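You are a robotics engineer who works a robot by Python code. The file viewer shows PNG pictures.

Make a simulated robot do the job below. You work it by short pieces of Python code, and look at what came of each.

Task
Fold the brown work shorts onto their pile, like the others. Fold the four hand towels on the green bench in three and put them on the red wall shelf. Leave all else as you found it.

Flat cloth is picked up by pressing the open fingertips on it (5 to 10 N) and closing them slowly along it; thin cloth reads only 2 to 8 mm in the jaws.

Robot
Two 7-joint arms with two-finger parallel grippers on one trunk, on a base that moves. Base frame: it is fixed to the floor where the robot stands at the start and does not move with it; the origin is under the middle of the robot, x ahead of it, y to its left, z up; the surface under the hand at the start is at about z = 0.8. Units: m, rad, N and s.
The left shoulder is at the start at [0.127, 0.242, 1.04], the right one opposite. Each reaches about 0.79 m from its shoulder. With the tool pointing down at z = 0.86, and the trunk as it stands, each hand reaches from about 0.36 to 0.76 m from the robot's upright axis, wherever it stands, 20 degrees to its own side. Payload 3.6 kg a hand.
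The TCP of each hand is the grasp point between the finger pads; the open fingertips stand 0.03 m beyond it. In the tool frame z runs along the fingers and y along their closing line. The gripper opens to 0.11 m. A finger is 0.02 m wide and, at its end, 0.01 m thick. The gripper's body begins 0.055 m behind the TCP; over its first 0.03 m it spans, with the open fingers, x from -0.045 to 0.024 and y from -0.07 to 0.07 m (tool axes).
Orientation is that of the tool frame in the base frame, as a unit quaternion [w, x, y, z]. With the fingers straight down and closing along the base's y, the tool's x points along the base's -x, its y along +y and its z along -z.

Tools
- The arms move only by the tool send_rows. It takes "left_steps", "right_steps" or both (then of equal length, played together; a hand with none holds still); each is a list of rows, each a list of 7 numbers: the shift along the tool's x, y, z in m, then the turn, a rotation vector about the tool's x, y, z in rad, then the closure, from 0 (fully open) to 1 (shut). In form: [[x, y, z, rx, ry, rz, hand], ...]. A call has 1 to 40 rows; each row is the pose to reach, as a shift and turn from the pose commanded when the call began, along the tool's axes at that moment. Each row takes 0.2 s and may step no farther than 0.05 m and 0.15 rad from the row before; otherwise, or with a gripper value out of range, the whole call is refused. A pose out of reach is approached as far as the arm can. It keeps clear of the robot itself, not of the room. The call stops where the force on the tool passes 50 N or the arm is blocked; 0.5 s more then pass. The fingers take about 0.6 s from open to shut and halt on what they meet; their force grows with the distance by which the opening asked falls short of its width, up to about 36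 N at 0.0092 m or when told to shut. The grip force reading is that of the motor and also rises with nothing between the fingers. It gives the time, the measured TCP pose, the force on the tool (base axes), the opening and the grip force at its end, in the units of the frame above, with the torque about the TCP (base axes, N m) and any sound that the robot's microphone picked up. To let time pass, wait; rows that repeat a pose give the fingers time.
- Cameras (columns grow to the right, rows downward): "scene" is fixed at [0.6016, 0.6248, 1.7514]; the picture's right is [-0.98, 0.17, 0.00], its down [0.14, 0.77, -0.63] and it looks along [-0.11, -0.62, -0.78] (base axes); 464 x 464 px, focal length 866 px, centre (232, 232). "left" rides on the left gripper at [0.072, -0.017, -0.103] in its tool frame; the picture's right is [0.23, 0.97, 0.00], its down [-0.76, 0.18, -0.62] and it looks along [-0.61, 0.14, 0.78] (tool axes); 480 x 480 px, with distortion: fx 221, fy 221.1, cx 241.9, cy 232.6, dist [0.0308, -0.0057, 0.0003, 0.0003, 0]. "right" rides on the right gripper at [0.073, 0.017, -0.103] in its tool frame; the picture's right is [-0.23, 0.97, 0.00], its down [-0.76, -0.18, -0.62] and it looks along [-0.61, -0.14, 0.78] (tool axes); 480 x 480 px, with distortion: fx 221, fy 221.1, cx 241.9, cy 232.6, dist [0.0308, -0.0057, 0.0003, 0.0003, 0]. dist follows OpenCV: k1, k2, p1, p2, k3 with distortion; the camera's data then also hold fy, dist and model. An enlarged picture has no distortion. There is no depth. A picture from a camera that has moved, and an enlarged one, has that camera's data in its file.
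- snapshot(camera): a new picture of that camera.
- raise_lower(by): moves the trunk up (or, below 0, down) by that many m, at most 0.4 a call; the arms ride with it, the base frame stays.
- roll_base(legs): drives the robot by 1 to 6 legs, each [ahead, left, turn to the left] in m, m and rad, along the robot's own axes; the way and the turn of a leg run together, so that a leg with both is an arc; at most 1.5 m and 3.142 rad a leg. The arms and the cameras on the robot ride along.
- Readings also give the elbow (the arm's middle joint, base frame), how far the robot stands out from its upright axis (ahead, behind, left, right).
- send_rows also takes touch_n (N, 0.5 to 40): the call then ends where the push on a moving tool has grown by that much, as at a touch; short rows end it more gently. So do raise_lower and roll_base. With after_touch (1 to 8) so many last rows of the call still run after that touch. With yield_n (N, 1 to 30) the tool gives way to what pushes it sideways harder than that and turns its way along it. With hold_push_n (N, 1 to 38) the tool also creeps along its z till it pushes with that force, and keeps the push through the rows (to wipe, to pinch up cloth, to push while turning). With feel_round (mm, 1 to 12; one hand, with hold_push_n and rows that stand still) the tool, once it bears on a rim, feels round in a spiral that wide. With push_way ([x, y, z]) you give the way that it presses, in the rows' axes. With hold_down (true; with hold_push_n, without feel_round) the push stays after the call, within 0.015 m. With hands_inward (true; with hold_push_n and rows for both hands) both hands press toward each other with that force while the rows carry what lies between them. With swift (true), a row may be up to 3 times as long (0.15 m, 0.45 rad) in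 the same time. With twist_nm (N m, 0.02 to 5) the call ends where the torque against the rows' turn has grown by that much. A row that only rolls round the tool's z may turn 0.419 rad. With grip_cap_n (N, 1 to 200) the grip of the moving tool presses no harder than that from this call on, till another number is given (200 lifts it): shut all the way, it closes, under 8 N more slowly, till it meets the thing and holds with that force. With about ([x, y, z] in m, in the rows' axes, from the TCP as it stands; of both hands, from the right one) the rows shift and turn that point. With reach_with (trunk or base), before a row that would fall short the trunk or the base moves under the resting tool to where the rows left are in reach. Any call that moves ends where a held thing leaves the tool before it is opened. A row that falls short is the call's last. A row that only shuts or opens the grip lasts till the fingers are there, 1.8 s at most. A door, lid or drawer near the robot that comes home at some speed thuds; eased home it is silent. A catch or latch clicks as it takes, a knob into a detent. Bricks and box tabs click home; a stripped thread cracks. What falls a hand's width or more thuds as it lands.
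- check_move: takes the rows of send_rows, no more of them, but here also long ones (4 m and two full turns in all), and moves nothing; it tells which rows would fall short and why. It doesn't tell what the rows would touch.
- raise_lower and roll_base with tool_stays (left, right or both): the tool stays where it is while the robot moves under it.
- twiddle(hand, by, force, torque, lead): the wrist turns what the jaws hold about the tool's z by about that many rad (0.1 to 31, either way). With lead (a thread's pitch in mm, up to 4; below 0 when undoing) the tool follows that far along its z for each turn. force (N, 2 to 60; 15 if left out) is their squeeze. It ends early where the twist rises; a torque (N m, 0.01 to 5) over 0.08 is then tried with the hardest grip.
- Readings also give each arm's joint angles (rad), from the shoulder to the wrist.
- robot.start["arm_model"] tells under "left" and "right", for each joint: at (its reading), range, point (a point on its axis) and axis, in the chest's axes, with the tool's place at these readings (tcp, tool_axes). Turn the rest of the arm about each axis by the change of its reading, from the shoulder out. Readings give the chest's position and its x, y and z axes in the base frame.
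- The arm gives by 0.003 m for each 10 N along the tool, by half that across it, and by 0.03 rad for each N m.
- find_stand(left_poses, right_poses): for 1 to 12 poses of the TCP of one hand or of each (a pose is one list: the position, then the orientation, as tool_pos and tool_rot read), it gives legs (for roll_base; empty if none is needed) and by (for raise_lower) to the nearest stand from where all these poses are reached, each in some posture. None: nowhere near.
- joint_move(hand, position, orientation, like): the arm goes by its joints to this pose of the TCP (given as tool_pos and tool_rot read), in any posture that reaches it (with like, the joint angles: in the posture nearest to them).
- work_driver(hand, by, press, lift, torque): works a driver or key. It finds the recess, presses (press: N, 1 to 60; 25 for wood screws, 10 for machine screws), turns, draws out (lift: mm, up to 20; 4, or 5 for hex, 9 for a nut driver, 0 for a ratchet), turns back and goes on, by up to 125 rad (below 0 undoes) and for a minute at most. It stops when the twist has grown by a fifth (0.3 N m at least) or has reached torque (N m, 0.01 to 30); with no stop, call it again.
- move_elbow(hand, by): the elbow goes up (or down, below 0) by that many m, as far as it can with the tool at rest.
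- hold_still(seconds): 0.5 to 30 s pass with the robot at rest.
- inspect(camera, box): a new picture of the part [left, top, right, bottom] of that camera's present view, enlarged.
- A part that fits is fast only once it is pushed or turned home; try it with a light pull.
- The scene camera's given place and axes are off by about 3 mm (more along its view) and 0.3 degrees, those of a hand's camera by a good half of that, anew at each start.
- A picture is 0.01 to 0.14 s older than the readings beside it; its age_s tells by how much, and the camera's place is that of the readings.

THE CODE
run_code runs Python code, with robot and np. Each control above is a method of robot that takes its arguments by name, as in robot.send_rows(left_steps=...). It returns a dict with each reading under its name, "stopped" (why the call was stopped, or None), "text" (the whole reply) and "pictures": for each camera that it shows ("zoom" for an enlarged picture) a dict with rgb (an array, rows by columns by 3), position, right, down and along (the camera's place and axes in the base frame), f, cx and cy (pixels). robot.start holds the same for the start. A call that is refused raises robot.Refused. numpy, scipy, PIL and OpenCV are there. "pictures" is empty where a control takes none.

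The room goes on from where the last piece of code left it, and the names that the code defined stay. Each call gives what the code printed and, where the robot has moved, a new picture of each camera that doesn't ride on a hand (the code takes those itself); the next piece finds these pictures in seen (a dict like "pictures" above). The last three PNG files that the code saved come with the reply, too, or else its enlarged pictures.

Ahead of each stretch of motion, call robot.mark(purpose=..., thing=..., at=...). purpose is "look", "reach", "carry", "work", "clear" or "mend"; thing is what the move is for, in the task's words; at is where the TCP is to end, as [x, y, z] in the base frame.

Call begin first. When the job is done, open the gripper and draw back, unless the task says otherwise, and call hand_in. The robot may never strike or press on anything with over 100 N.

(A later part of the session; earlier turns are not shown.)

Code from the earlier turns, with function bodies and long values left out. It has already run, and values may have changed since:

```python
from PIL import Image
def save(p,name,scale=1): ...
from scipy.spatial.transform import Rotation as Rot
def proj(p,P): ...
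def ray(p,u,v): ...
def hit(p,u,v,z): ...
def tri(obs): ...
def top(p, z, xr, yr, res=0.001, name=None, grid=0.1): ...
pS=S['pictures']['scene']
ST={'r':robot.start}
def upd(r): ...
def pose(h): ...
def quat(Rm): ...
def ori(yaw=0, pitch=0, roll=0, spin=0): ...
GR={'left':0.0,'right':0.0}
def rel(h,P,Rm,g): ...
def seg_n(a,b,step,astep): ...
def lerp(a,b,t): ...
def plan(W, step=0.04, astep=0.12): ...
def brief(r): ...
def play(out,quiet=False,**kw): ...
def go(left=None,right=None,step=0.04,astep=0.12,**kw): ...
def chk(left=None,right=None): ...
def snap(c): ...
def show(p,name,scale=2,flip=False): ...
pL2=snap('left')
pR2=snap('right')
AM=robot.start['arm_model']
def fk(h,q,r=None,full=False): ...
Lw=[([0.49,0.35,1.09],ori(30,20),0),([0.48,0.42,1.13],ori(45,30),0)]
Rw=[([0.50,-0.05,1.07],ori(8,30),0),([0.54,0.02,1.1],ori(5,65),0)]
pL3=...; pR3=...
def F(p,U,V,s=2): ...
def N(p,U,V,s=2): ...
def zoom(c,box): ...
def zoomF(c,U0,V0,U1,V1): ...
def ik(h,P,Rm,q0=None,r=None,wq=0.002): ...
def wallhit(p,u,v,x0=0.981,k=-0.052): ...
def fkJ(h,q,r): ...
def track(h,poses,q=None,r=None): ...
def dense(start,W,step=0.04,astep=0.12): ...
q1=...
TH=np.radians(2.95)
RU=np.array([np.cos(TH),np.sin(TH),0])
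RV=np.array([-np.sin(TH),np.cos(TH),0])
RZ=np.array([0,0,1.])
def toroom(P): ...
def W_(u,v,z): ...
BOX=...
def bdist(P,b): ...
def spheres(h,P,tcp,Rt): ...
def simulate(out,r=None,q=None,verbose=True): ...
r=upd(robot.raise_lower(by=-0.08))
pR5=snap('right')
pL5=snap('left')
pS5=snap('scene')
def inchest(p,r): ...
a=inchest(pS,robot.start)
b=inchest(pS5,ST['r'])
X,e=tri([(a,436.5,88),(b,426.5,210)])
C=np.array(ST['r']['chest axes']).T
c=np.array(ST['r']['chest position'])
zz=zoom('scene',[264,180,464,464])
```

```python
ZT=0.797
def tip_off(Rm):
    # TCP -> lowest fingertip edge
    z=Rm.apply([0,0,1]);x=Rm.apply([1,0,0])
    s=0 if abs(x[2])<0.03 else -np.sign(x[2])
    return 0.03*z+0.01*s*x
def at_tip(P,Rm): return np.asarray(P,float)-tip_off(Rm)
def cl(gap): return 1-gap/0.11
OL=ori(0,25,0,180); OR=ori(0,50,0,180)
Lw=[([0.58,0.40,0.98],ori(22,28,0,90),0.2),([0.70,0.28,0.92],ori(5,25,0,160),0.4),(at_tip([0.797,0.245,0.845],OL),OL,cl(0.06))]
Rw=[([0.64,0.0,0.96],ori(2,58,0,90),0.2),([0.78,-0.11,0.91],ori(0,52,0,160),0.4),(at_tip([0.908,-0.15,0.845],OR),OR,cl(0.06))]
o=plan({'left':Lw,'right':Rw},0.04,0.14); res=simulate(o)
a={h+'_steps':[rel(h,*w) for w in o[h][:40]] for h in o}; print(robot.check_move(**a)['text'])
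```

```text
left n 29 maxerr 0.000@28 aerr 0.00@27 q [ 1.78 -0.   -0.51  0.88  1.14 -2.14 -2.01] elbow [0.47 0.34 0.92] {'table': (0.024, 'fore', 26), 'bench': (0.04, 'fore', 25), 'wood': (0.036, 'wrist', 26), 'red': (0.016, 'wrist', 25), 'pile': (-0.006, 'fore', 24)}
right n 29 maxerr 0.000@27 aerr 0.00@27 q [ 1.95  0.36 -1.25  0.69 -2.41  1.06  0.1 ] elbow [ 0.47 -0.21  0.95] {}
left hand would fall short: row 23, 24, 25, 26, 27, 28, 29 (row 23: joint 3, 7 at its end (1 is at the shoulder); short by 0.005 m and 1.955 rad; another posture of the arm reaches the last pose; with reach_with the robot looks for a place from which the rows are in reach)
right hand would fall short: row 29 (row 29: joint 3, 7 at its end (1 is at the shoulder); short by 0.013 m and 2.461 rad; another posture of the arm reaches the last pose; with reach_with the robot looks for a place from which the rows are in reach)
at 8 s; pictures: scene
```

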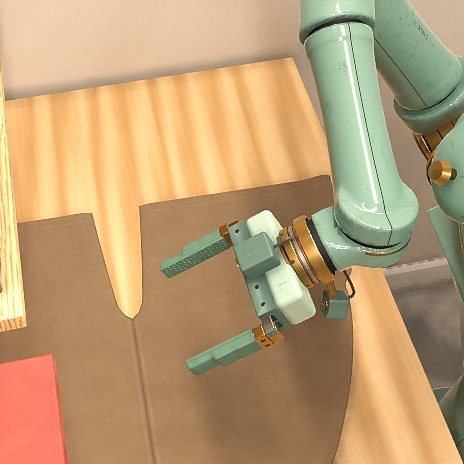

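```python
def rows(h,ws):
    out=[];prev=np.zeros(3)
    for w in ws:
        r_=rel(h,*w); v=np.array(r_[3:6]); n=np.linalg.norm(v)
        if n>1e-6:
            alt=v-2*np.pi*v/n
            if np.linalg.norm(alt-prev)<np.linalg.norm(v-prev): v=alt
        prev=v; out.append(r_[:3]+[float(x) for x in v]+r_[6:])
    return out
def play(out,quiet=False,**kw):
    n=len(next(iter(out.values()))); r=None; i=0
    while i<n:
        a={h+'_steps':rows(h,out[h][i:i+40]) for h in out}; m=len(next(iter(a.values())))
        for k in range(1,m):
            if any(np.linalg.norm(v[k][3:6])>3.1 for v in a.values()): m=k;break
        a={k_:v[:m] for k_,v in a.items()}
        r=upd(robot.send_rows(**a,**kw)); i+=m
        for h in out: GR[h]=out[h][i-1][2]
        if r['stopped']: break
    if not quiet: brief(r)
    return r
def check(o):
    n=len(next(iter(o.values()))); idx=sorted(set(np.linspace(0,n-1,min(n,40)).round().astype(int)))
    print(robot.check_move(**{h+'_steps':rows(h,[o[h][i] for i in idx]) for h in o})['text'])
for nm,Lw in (('spin0',[([0.58,0.36,1.0],ori(15,28),0.2),([0.70,0.28,0.93],ori(0,25),0.4),(at_tip([0.797,0.245,0.845],ori(0,25)),ori(0,25),cl(0.06))]),
   ('spin180 early',[([0.52,0.40,1.0],ori(10,25,0,90),0.2),([0.58,0.30,0.96],ori(0,25,0,180),0.4),(at_tip([0.797,0.245,0.845],OL),OL,cl(0.06))])):
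    o=plan({'left':Lw,'right':Rw},0.04,0.14); print(nm); res=simulate(o); check(o)
    print([tuple(np.round(s['elbow'],2)) for s in res['left'][::4]])
```

```text
spin0
left n 25 maxerr 0.000@24 aerr 0.00@24 q [ 1.92  0.15 -0.99  0.88  1.52 -1.94  1.2 ] elbow [0.48 0.38 0.95] {'wood': (0.034, 'wrist', 22), 'red': (0.009, 'wrist', 21), 'pile': (0.044, 'fore', 22)}
right n 25 maxerr 0.000@23 aerr 0.00@23 q [ 1.95  0.36 -1.25  0.69 -2.41  1.06  0.1 ] elbow [ 0.47 -0.21  0.95] {}
every row is in reach
[(np.float64(0.25), np.float64(0.64), np.float64(1.06)), (np.float64(0.3), np.float64(0.62), np.float64(1.06)), (np.float64(0.34), np.float64(0.6), np.float64(1.05)), (np.float64(0.39), np.float64(0.56), np.float64(1.04)), (np.float64(0.43), np.float64(0.52), np.float64(1.0)), (np.float64(0.46), np.float64(0.48), np.float64(0.97)), (np.float64(0.48), np.float64(0.38), np.float64(0.95))]
spin180 early
left n 35 maxerr 0.000@28 aerr 0.00@18 q [ 1.77 -0.02 -0.46  0.88  1.1  -2.15 -2.02] elbow [0.47 0.34 0.92] {'table': (0.018, 'fore', 32), 'bench': (0.038, 'fore', 32), 'wood': (0.037, 'wrist', 33), 'red': (0.02, 'wrist', 32), 'pile': (-0.011, 'fore', 31)}
right n 35 maxerr 0.000@0 aerr 0.00@2 q [ 1.95  0.36 -1.25  0.7  -2.41  1.06  0.1 ] elbow [ 0.47 -0.21  0.95] {}
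every row is in reach
[(np.float64(0.25), np.float64(0.64), np.float64(1.06)), (np.float64(0.27), np.float64(0.64), np.float64(1.04)), (np.float64(0.3), np.float64(0.63), np.float64(1.03)), (np.float64(0.33), np.float64(0.62), np.float64(1.01)), (np.float64(0.36), np.float64(0.6), np.float64(1.0)), (np.float64(0.39), np.float64(0.58), np.float64(0.99)), (np.float64(0.41), np.float64(0.55), np.float64(0.97)), (np.float64(0.43), np.float64(0.52), np.float64(0.96)), (np.float64(0.47), np.float64(0.37), np.float64(0.87))]
at 8 s; pictures: scene
```

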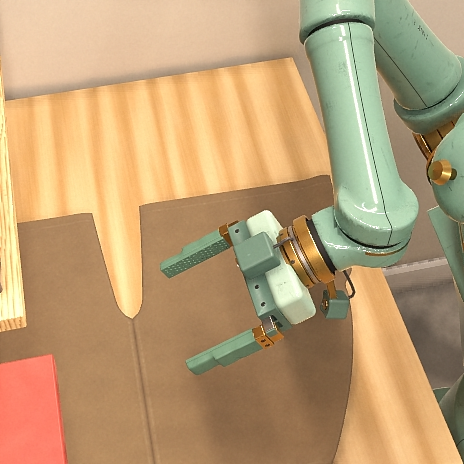

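```python
OL=ori(0,30,0,0)
Lw=[([0.58,0.36,0.97],ori(15,30),0.2),([0.70,0.28,0.895],ori(0,30),0.4),(at_tip([0.797,0.245,0.835],OL),OL,cl(0.06))]
Rw=[([0.64,0.0,0.96],ori(2,58,0,90),0.2),([0.78,-0.11,0.90],ori(0,52,0,160),0.4),(at_tip([0.905,-0.15,0.835],OR),OR,cl(0.06))]
o=plan({'left':Lw,'right':Rw},0.04,0.14); res=simulate(o)
robot.mark(purpose='reach',thing='brown work shorts, far waist and hem corners',at=[float(v) for v in Lw[-1][0]])
r=play(o); print(r['left_elbow'],r['right_elbow'],r['chest position'])
pL6=snap('left');pR6=snap('right');show(pL6,'a.png',2,True);show(pR6,'b.png',2,False)
A=top(pL6,0.805,(0.65,1.0),(0.1,0.45),0.0007,None,0.05);B=top(pR6,0.805,(0.7,1.05),(-0.35,0.0),0.0007,None,0.05)
def hcat(ims,name):
    H=max(i.height for i in ims);I=Image.new('RGB',(sum(i.width for i in ims),H));x=0
    for i in ims: I.paste(i,(x,0));x+=i.width
    I.save(name)
hcat([A,B],'c.png')
```

```text
left n 25 maxerr 0.000@24 aerr 0.00@24 q [ 1.89  0.24 -1.07  1.05  1.47 -1.84  1.26] elbow [0.47 0.41 0.94] {'red': (0.047, 'wrist', 22), 'pile': (0.029, 'fore', 22)}
right n 25 maxerr 0.000@24 aerr 0.00@24 q [ 1.93  0.38 -1.26  0.74 -2.43  1.05  0.14] elbow [ 0.46 -0.22  0.95] {}
t=14.9 stopped=None
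 left pos [0.7906, 0.2452, 0.8669] F [0.1, -0.6, -0.1] gap 0.0605 gf 0.1
 right pos [0.8883, -0.1486, 0.8618] F [0.3, 0.0, -0.3] gap 0.0605 gf 0.0
 left joints allow a turn about the tool's z of: [4.189, -1.745] | right joints allow a turn about the tool's z of: [2.967, -3.316] | stops so far: 1
[0.4751, 0.416, 0.9559] [0.464, -0.2167, 0.9399] [0.1486, 0.1178, 0.9627]
at 15 s; pictures: scene, a.png, b.png, c.png
```

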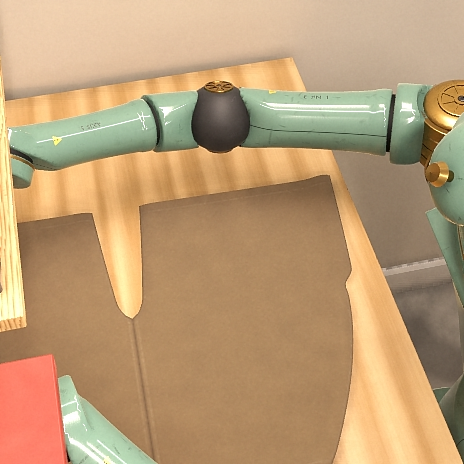

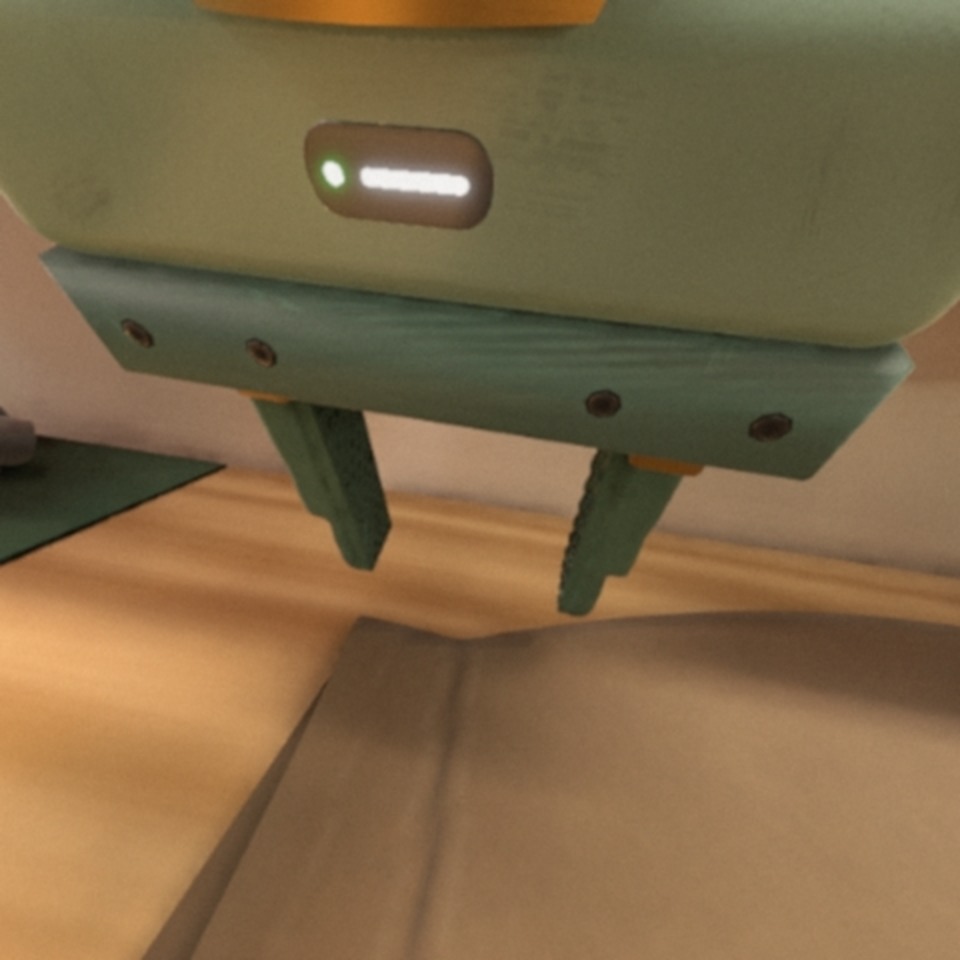

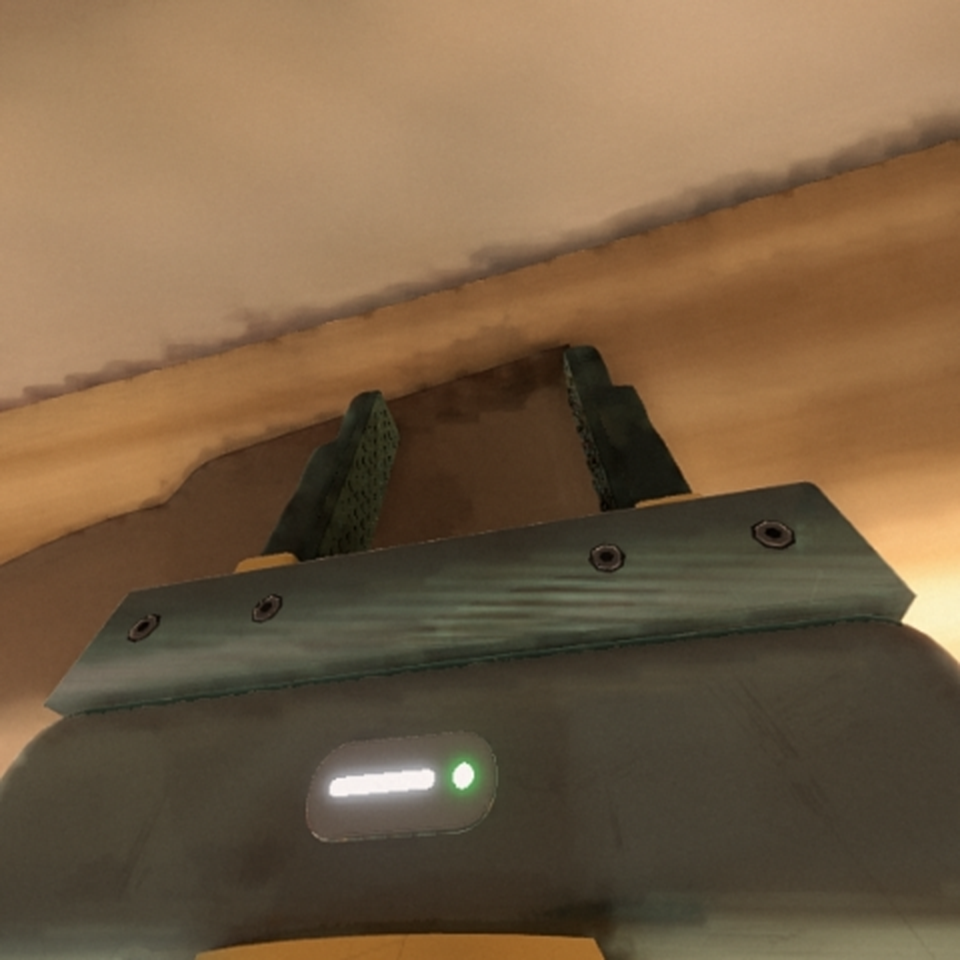

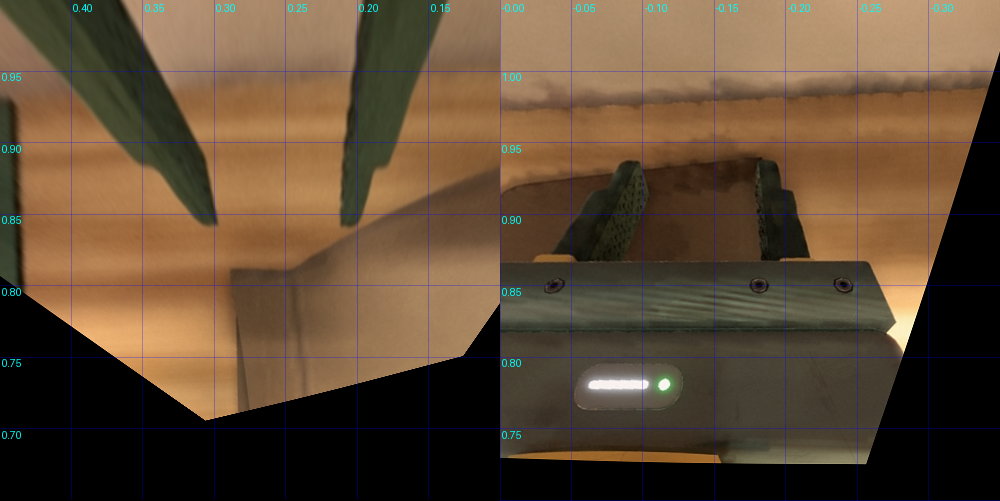

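```python
def tipz(h):
    p,Rm=pose(h); return np.round(p+tip_off(Rm),4)
robot.mark(purpose='reach',thing='brown work shorts, far waist and hem corners',at=[0.79,0.245,0.83])
go(left=[(at_tip([0.795,0.245,0.815],OL),OL,None)],right=[(at_tip([0.911,-0.153,0.815],OR),OR,None)],quiet=True)
r=go(left=[(at_tip([0.795,0.245,0.790],OL),OL,None)],right=[(at_tip([0.911,-0.153,0.790],OR),OR,None)],step=0.003,touch_n=4)
print(tipz('left'),tipz('right'))
```

```text
t=17.2 stopped=stopped in row 6 (right hand): the force on the tool changed by as much as was asked; the commanded pose now lies on the row's line, as far along as the tool got
 left pos [0.7887, 0.2449, 0.8359] F [-0.2, -1.0, 0.5] gap 0.0626 gf 0.1
 right pos [0.8943, -0.1522, 0.8342] F [0.7, 0.5, 1.4] gap 0.0595 gf 0.1
 left joints allow a turn about the tool's z of: [4.189, -1.745] | right joints allow a turn about the tool's z of: [2.967, -3.316] | stops so far: 1 | stopped in row 6 (right hand): the force on the tool changed by as much as was asked; the commanded pose now lies on the row's line, as far along as the tool got
[0.795  0.2448 0.8049] [ 0.9109 -0.1521  0.8073]
at 17 s; pictures: scene
```

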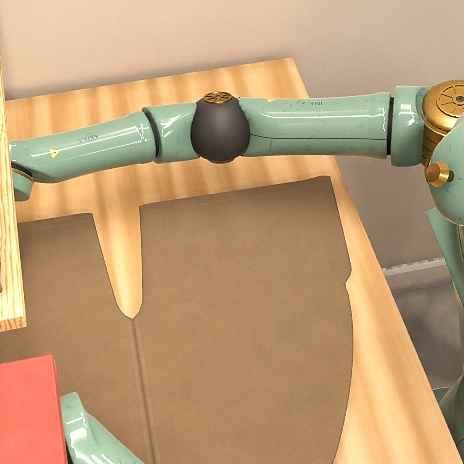

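```python
def pinch(shift,push=7,n=9,pre=3,post=2,**kw):
    out={}
    for h,s in shift.items():
        p,Rm=pose(h); g0=GR[h]; s=np.asarray(s,float)
        out[h]=[(p,Rm,g0)]*pre+[(p+s*(i+1)/n,Rm,g0+(1-g0)*(i+1)/n) for i in range(n)]+[(p+s,Rm,1.0)]*post
    return play(out,hold_push_n=push,**kw)
robot.mark(purpose='work',thing='brown work shorts, pinch up the far side',at=[0.789,0.228,0.83])
r=pinch({'left':[0,-0.017,0],'right':[0,0.017,0]})
print(tipz('left'),tipz('right'))
pL7=snap('left');pR7=snap('right');show(pL7,'a.png',2,True);show(pR7,'b.png',2,False)
```

```text
t=20.2 stopped=None
 left pos [0.7911, 0.2296, 0.8344] F [-0.7, 1.3, 7.7] gap 0.0088 gf 35.6
 right pos [0.8993, -0.1358, 0.8335] F [-0.2, -1.8, 7.4] gap 0.0092 gf 36.1
 left_mean force: [-0.68, 1.53, 8.03] | right_mean force: [-0.58, -1.9, 7.58] | left joints allow a turn about the tool's z of: [4.189, -1.745] | right joints allow a turn about the tool's z of: [2.967, -3.316] | stops so far: 1
[0.7975 0.2297 0.8034] [ 0.916  -0.136   0.8067]
at 20 s; pictures: scene, a.png, b.png
```

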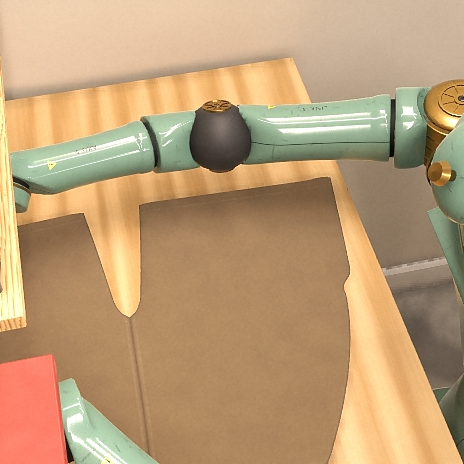

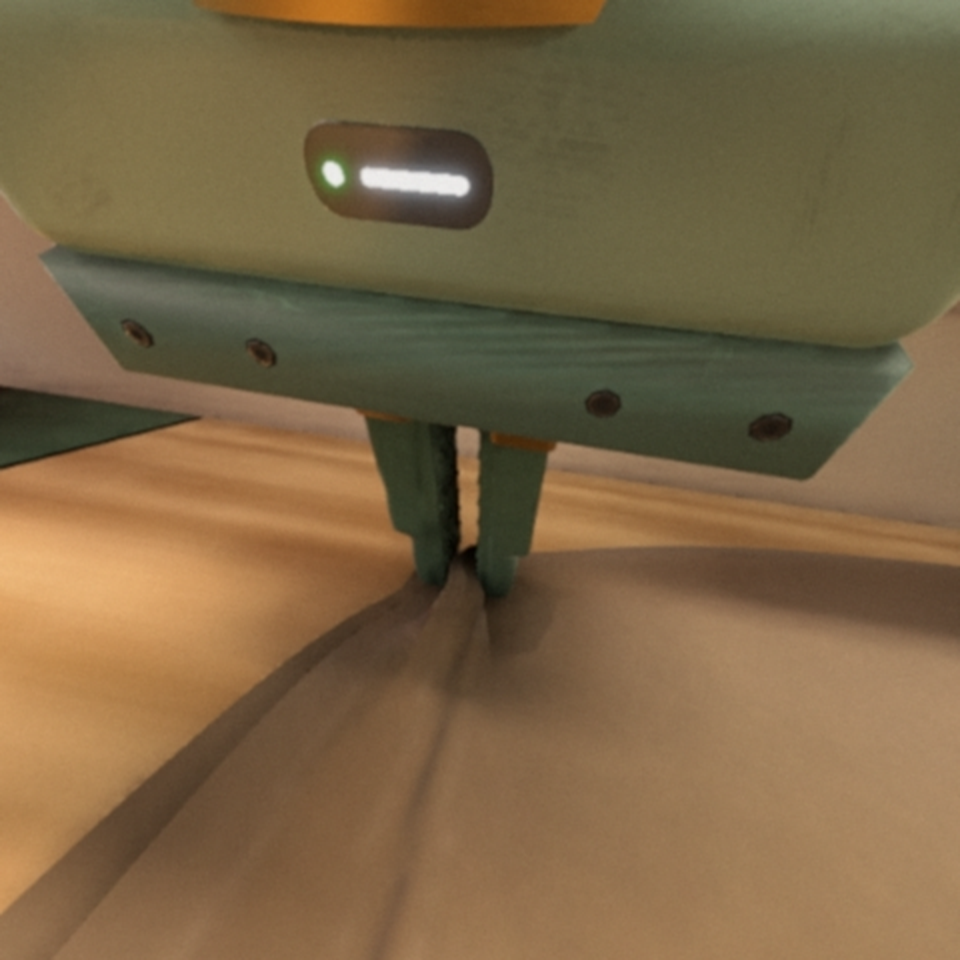

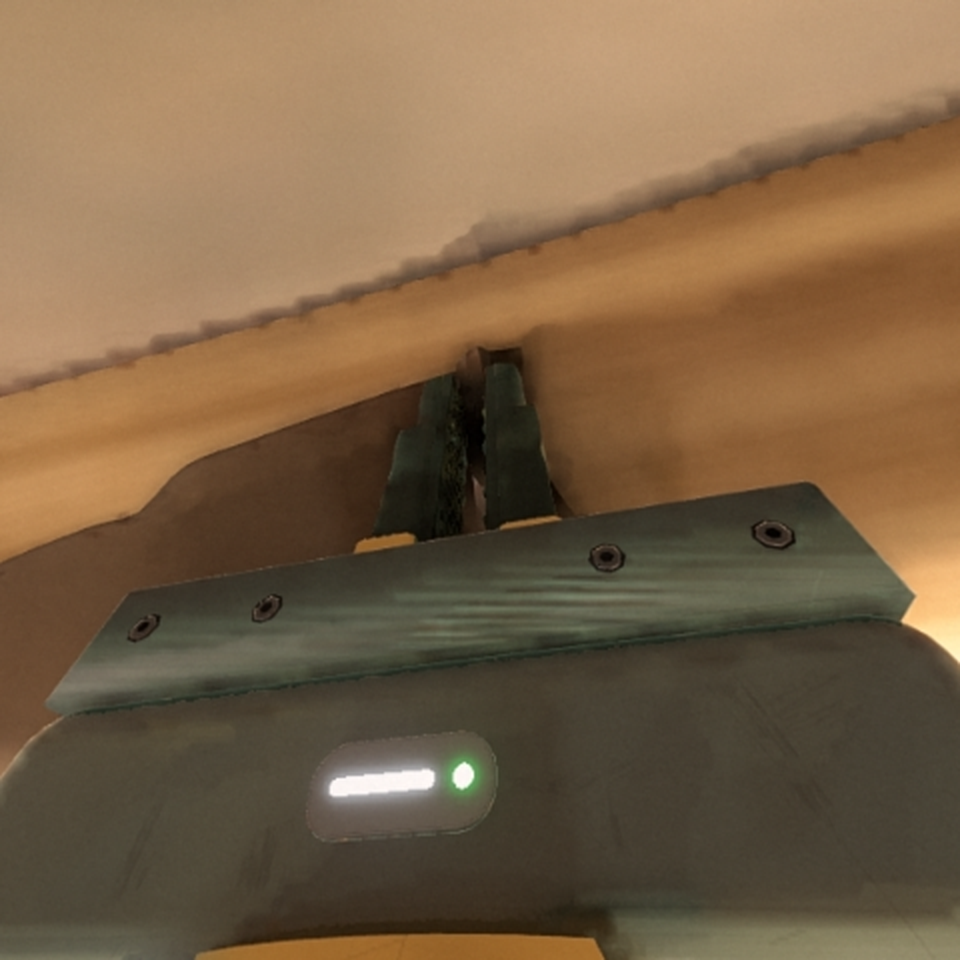

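```python
def shifted(r,dx=0,dy=0,dz=0):
    r=dict(r); r['chest position']=list(np.array(r['chest position'])+[dx,dy,dz]); return r
Lw=[(at_tip([0.785,0.232,0.85],OL),OL,1),(at_tip([0.745,0.233,0.895],OL),OL,1)]
Rw=[(at_tip([0.87,-0.138,0.885],OR),OR,1),(at_tip([0.76,-0.139,0.955],OR),OR,1)]
o=plan({'left':Lw,'right':Rw},0.025,0.14); res=simulate(o)
q={h:res[h][-1]['q'] for h in res}; r2=shifted(ST['r'],-0.24)
OL2=ori(0,45,0,0); OR2=ori(0,65,0,180)
o2={'left':dense((Lw[-1][0]+[-0.24,0,0],OL),[(at_tip([0.445,0.23,0.825],OL2),OL2)],0.01),'right':dense((Rw[-1][0]+[-0.24,0,0],OR),[(at_tip([0.335,-0.14,0.825],OR2),OR2)],0.02)}
res2=simulate(o2,r2,q)
robot.mark(purpose='work',thing='brown work shorts, fold leg onto leg',at=[0.44,0.23,0.85])
r=play(o)
pL7=snap('left');pR7=snap('right');show(pL7,'a.png',2,True);show(pR7,'b.png',2,False)
```

```text
left n 10 maxerr 0.000@4 aerr 0.00@4 q [ 2.05  0.34 -1.2   1.3   1.76 -2.    1.53] elbow [0.47 0.44 0.98] {'wood': (0.024, 'wrist', 9), 'red': (0.012, 'wrist', 9), 'pile': (0.04, 'fore', 0)}
right n 10 maxerr 0.000@0 aerr 0.00@0 q [ 2.1   0.77 -1.25  1.61 -2.59  1.62  0.32] elbow [ 0.4  -0.32  0.99] {'wood': (0.01, 'cam', 9)}
left n 10 maxerr 0.000@0 aerr 0.00@9 q [ 1.86  0.55 -1.3   1.91  1.38 -1.91  1.87] elbow [0.2  0.5  0.93] {}
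right n 12 maxerr 0.047@11 aerr 0.12@11 q [ 2.81  1.08 -2.4   2.44 -2.84  1.25  1.3 ] elbow [ 0.05 -0.39  1.06] {}
t=22.8 stopped=None
 left pos [0.7407, 0.232, 0.9215] F [-0.2, -0.9, -0.2] gap 0.0085 gf 34.8
 right pos [0.7463, -0.1397, 0.9771] F [0.2, 0.1, -0.4] gap 0.0088 gf 36.0
 left joints allow a turn about the tool's z of: [4.538, -1.571] | right joints allow a turn about the tool's z of: [2.793, -3.665] | stops so far: 1
at 24 s; pictures: scene, a.png, b.png
```

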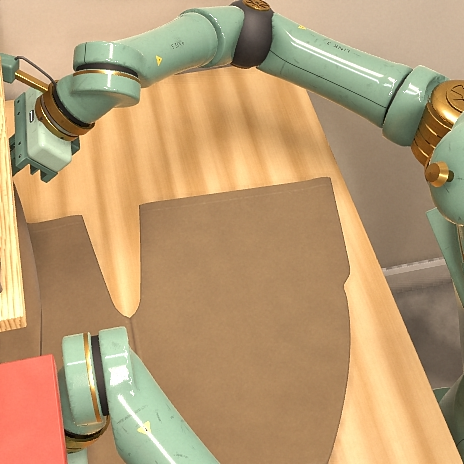

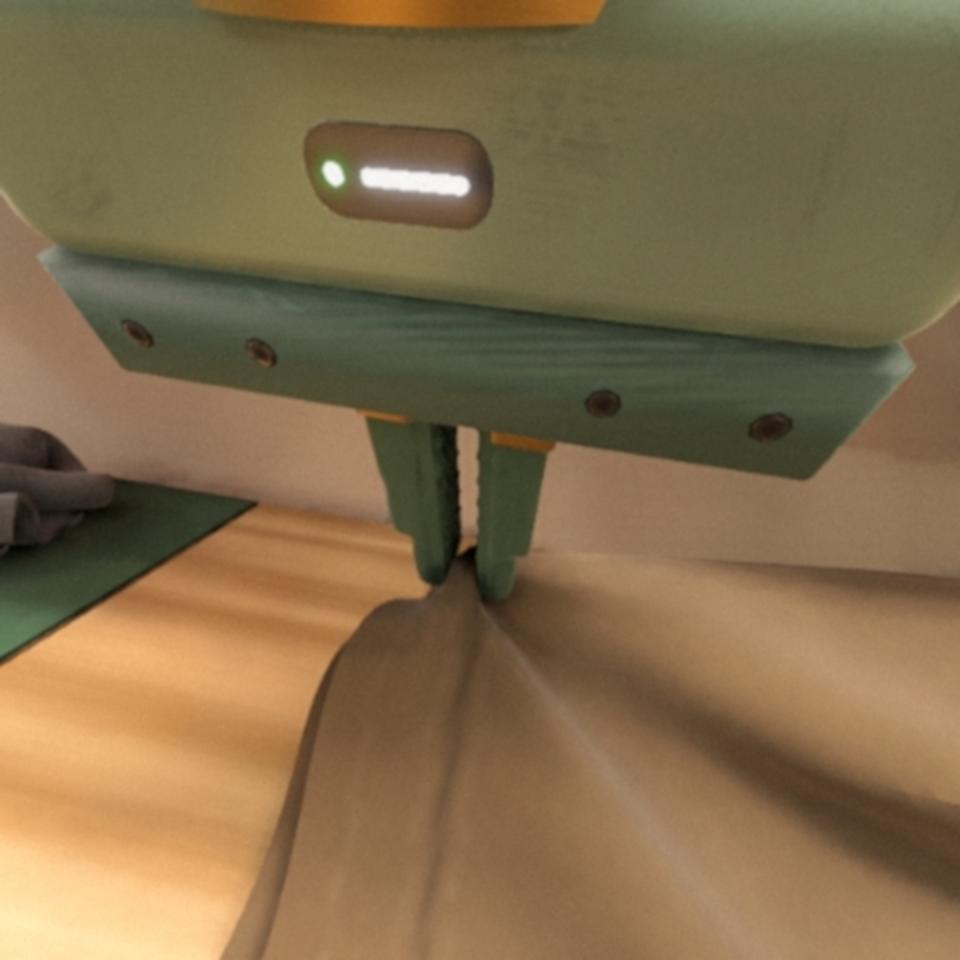

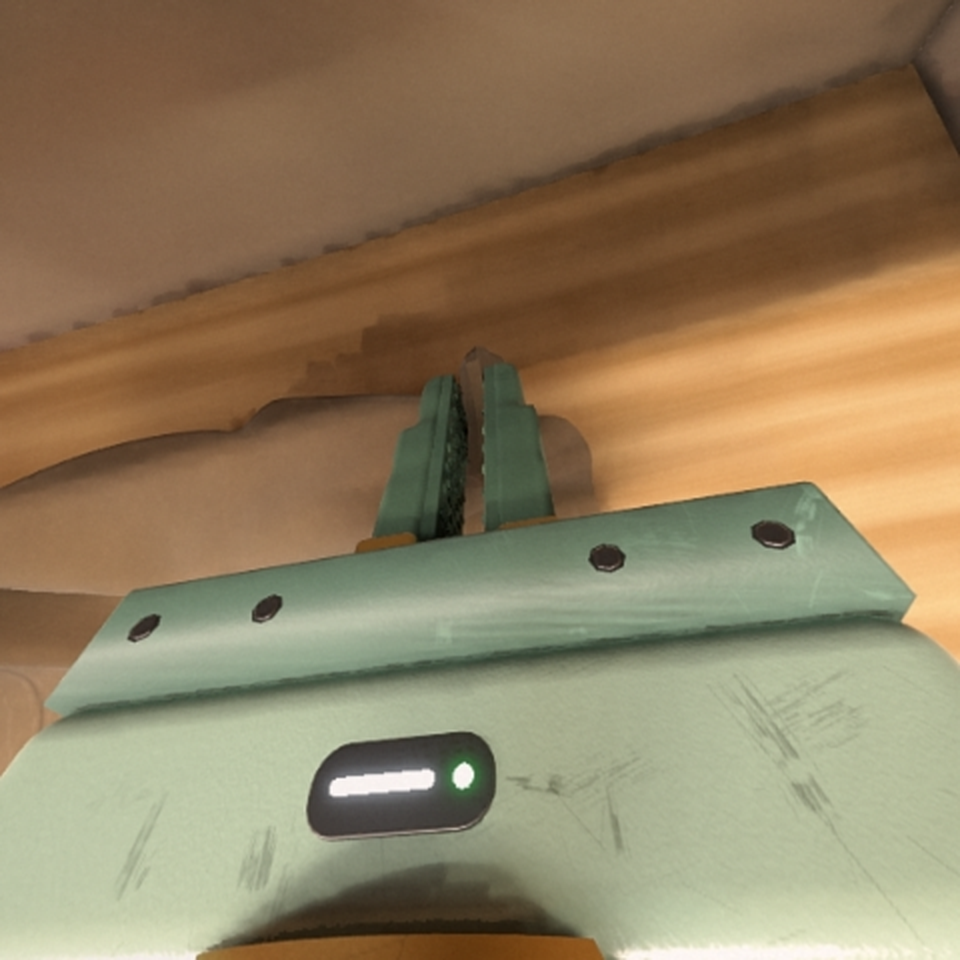

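```python
OL1=ori(0,38,0,0); OR1=ori(0,52,0,180)
Lw=[(at_tip([0.69,0.235,0.915],OL),OL,1),(at_tip([0.63,0.237,0.96],OL1),OL1,1),(at_tip([0.57,0.238,0.96],OL1),OL1,1)]
Rw=[(at_tip([0.69,-0.142,0.96],OR),OR,1),(at_tip([0.63,-0.144,1.045],OR1),OR1,1),(at_tip([0.55,-0.145,1.055],OR1),OR1,1)]
o=plan({'left':Lw,'right':Rw},0.025,0.14); res=simulate(o)
r=play(o); pS8=snap('scene')
pL7=snap('left');pR7=snap('right');show(pL7,'a.png',2,True);show(pR7,'b.png',2,False); show(pS8,'c.png')
```

```text
left n 12 maxerr 0.000@0 aerr 0.00@0 q [ 2.36  0.61 -1.31  2.09  2.17 -2.2   2.2 ] elbow [0.42 0.51 1.06] {'wood': (0.035, 'wrist', 0), 'red': (0.019, 'wrist', 0)}
right n 12 maxerr 0.000@0 aerr 0.00@0 q [ 2.48  1.06 -1.16  2.19 -2.44  2.13  0.35] elbow [ 0.32 -0.38  1.05] {'wood': (0.023, 'cam', 0)}
t=26.7 stopped=None
 left pos [0.5591, 0.2384, 0.9892] F [0.1, -2.4, -0.3] gap 0.0085 gf 35.4
 right pos [0.5319, -0.1463, 1.0814] F [0.4, 1.5, -1.0] gap 0.0088 gf 36.3
 left joints allow a turn about the tool's z of: [5.585, -1.047] | right joints allow a turn about the tool's z of: [2.967, -3.491] | stops so far: 1
at 28 s; pictures: scene, a.png, b.png, c.png
```

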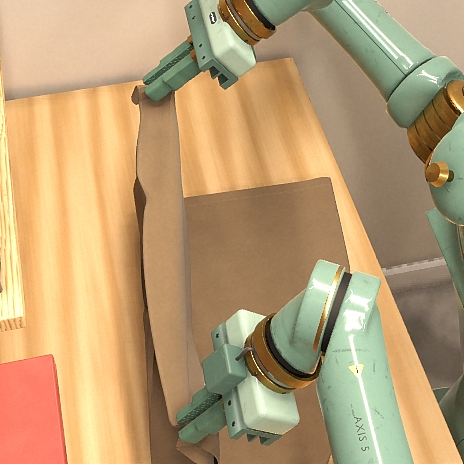

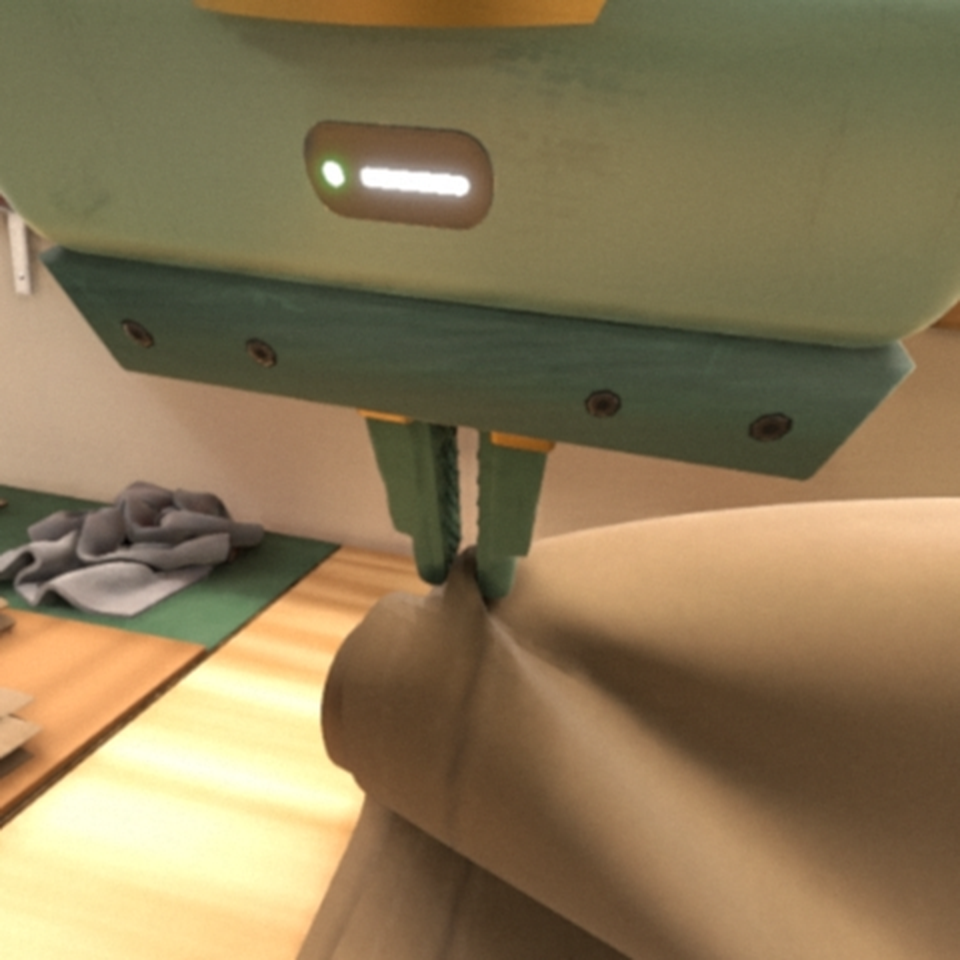

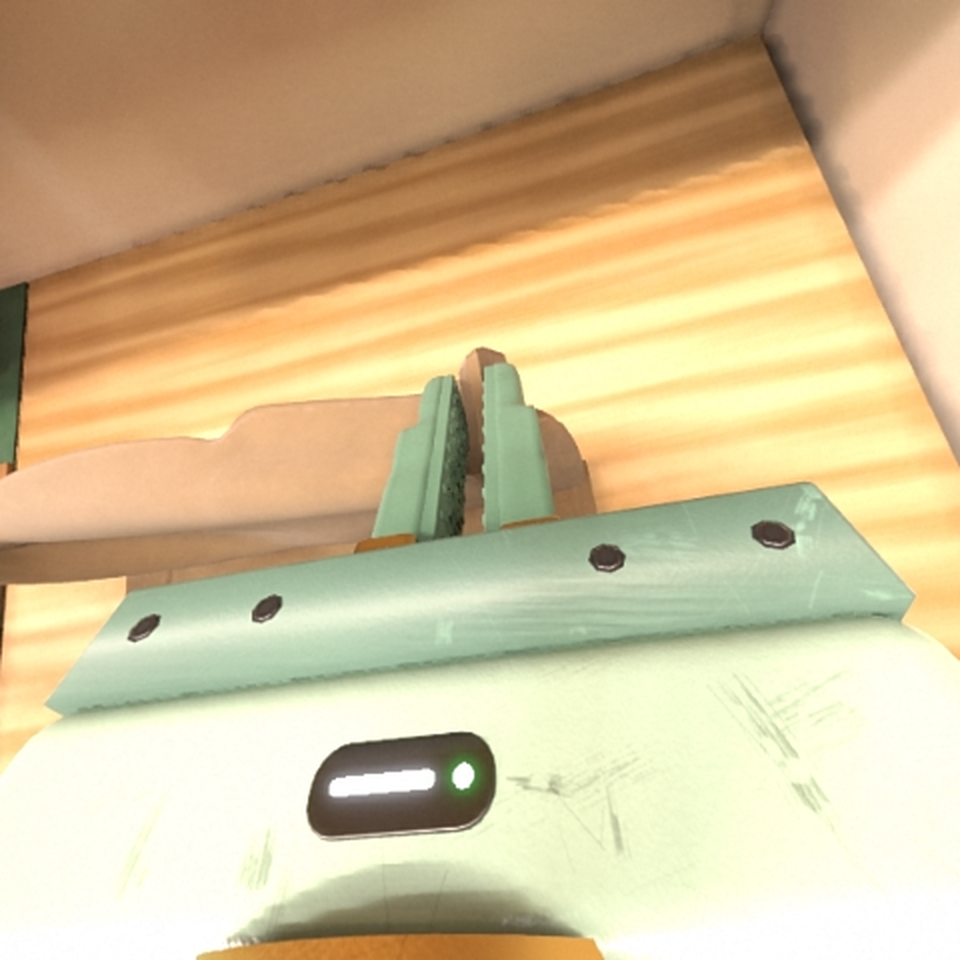

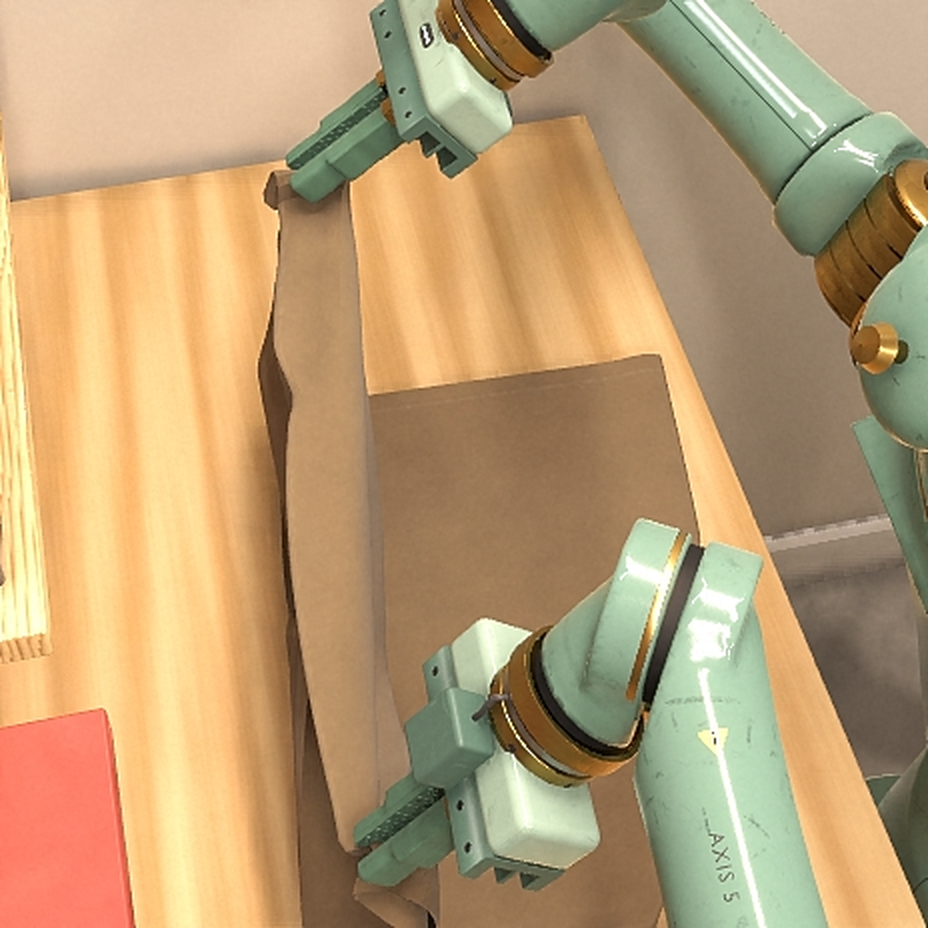

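```python
r=upd(robot.roll_base(legs=[[-0.24,0.0,0.0]],tool_stays='both')); brief(r); print(r['robot x, y, heading'],r['chest position'],r['left_elbow'],r['right_elbow'],r['stands out'])
OL2=ori(0,55,0,0); OR2=ori(0,65,0,180)
Lw=[(at_tip([0.50,0.236,0.92],ori(0,50)),ori(0,50),1),(at_tip([0.452,0.232,0.85],OL2),OL2,1)]
Rw=[(at_tip([0.43,-0.146,0.99],ori(0,58,0,180)),ori(0,58,0,180),1),(at_tip([0.352,-0.146,0.85],OR2),OR2,1)]
o=plan({'left':Lw,'right':Rw},0.025,0.14); res=simulate(o)
```

```text
t=34.1 stopped=None
 left pos [0.5562, 0.2399, 0.9894] F [-0.3, -2.8, -0.1] gap 0.0085 gf 35.4
 right pos [0.531, -0.1446, 1.0809] F [0.6, 1.9, -1.0] gap 0.0088 gf 35.8
 stops so far: 1
[-0.239, 0.1142, 0.001] [-0.0934, 0.1184, 0.9625] [0.2289, 0.396, 1.014] [0.1789, -0.2831, 1.0419] [0.83, 0.28, 0.36, 0.48]
left n 13 maxerr 0.000@0 aerr 0.00@0 q [ 1.85  0.57 -1.3   1.99  1.2  -1.9   1.9 ] elbow [0.2  0.5  0.92] {}
right n 13 maxerr 0.046@12 aerr 0.04@12 q [ 2.9   1.09 -2.4   2.44 -2.84  1.29  1.28] elbow [ 0.04 -0.39  1.07] {}
at 34 s; pictures: scene
```

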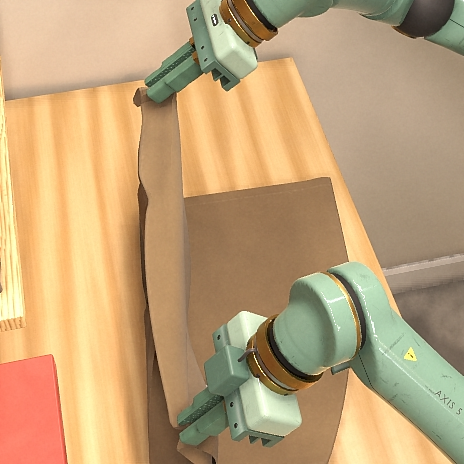

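```python
for pr in (55,50,45):
    OR2=ori(0,pr,0,180)
    Rw=[(at_tip([0.43,-0.146,0.99],OR1),OR1,1),(at_tip([0.35,-0.146,0.85],OR2),OR2,1)]
    o=plan({'left':Lw,'right':Rw},0.025,0.14); res=simulate(o)
    if max(s['err'] for s in res['right'])<0.002: break
print(pr); check(o)
r=play(o); pS8=snap('scene'); print(tipz('left'),tipz('right'),r['right_elbow'],r['stands out'])
pL7=snap('left');pR7=snap('right');show(pL7,'a.png',2,True);show(pR7,'b.png',2,False); show(pS8,'c.png')
```

```text
left n 13 maxerr 0.000@0 aerr 0.00@0 q [ 1.85  0.57 -1.3   1.99  1.2  -1.9   1.9 ] elbow [0.2  0.5  0.92] {}
right n 13 maxerr 0.000@12 aerr 0.00@12 q [ 2.19  1.23 -1.66  2.47 -2.84  1.55  0.91] elbow [ 0.05 -0.41  0.98] {'wallR': (0.044, 'fore', 12)}
55
every row is in reach
t=37.7 stopped=None
 left pos [0.4325, 0.2313, 0.8759] F [-0.5, -2.0, -0.4] gap 0.0085 gf 35.1
 right pos [0.3306, -0.1459, 0.8757] F [0.6, 1.2, -0.4] gap 0.0088 gf 35.7
 left joints allow a turn about the tool's z of: [5.411, -2.269] | right joints allow a turn about the tool's z of: [2.094, -4.189] | stops so far: 1
[0.4512 0.2312 0.8504] [ 0.3494 -0.1459  0.8503] [0.054, -0.4081, 0.9641] [0.7, 0.28, 0.45, 0.59]
at 38 s; pictures: scene, a.png, b.png, c.png
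```

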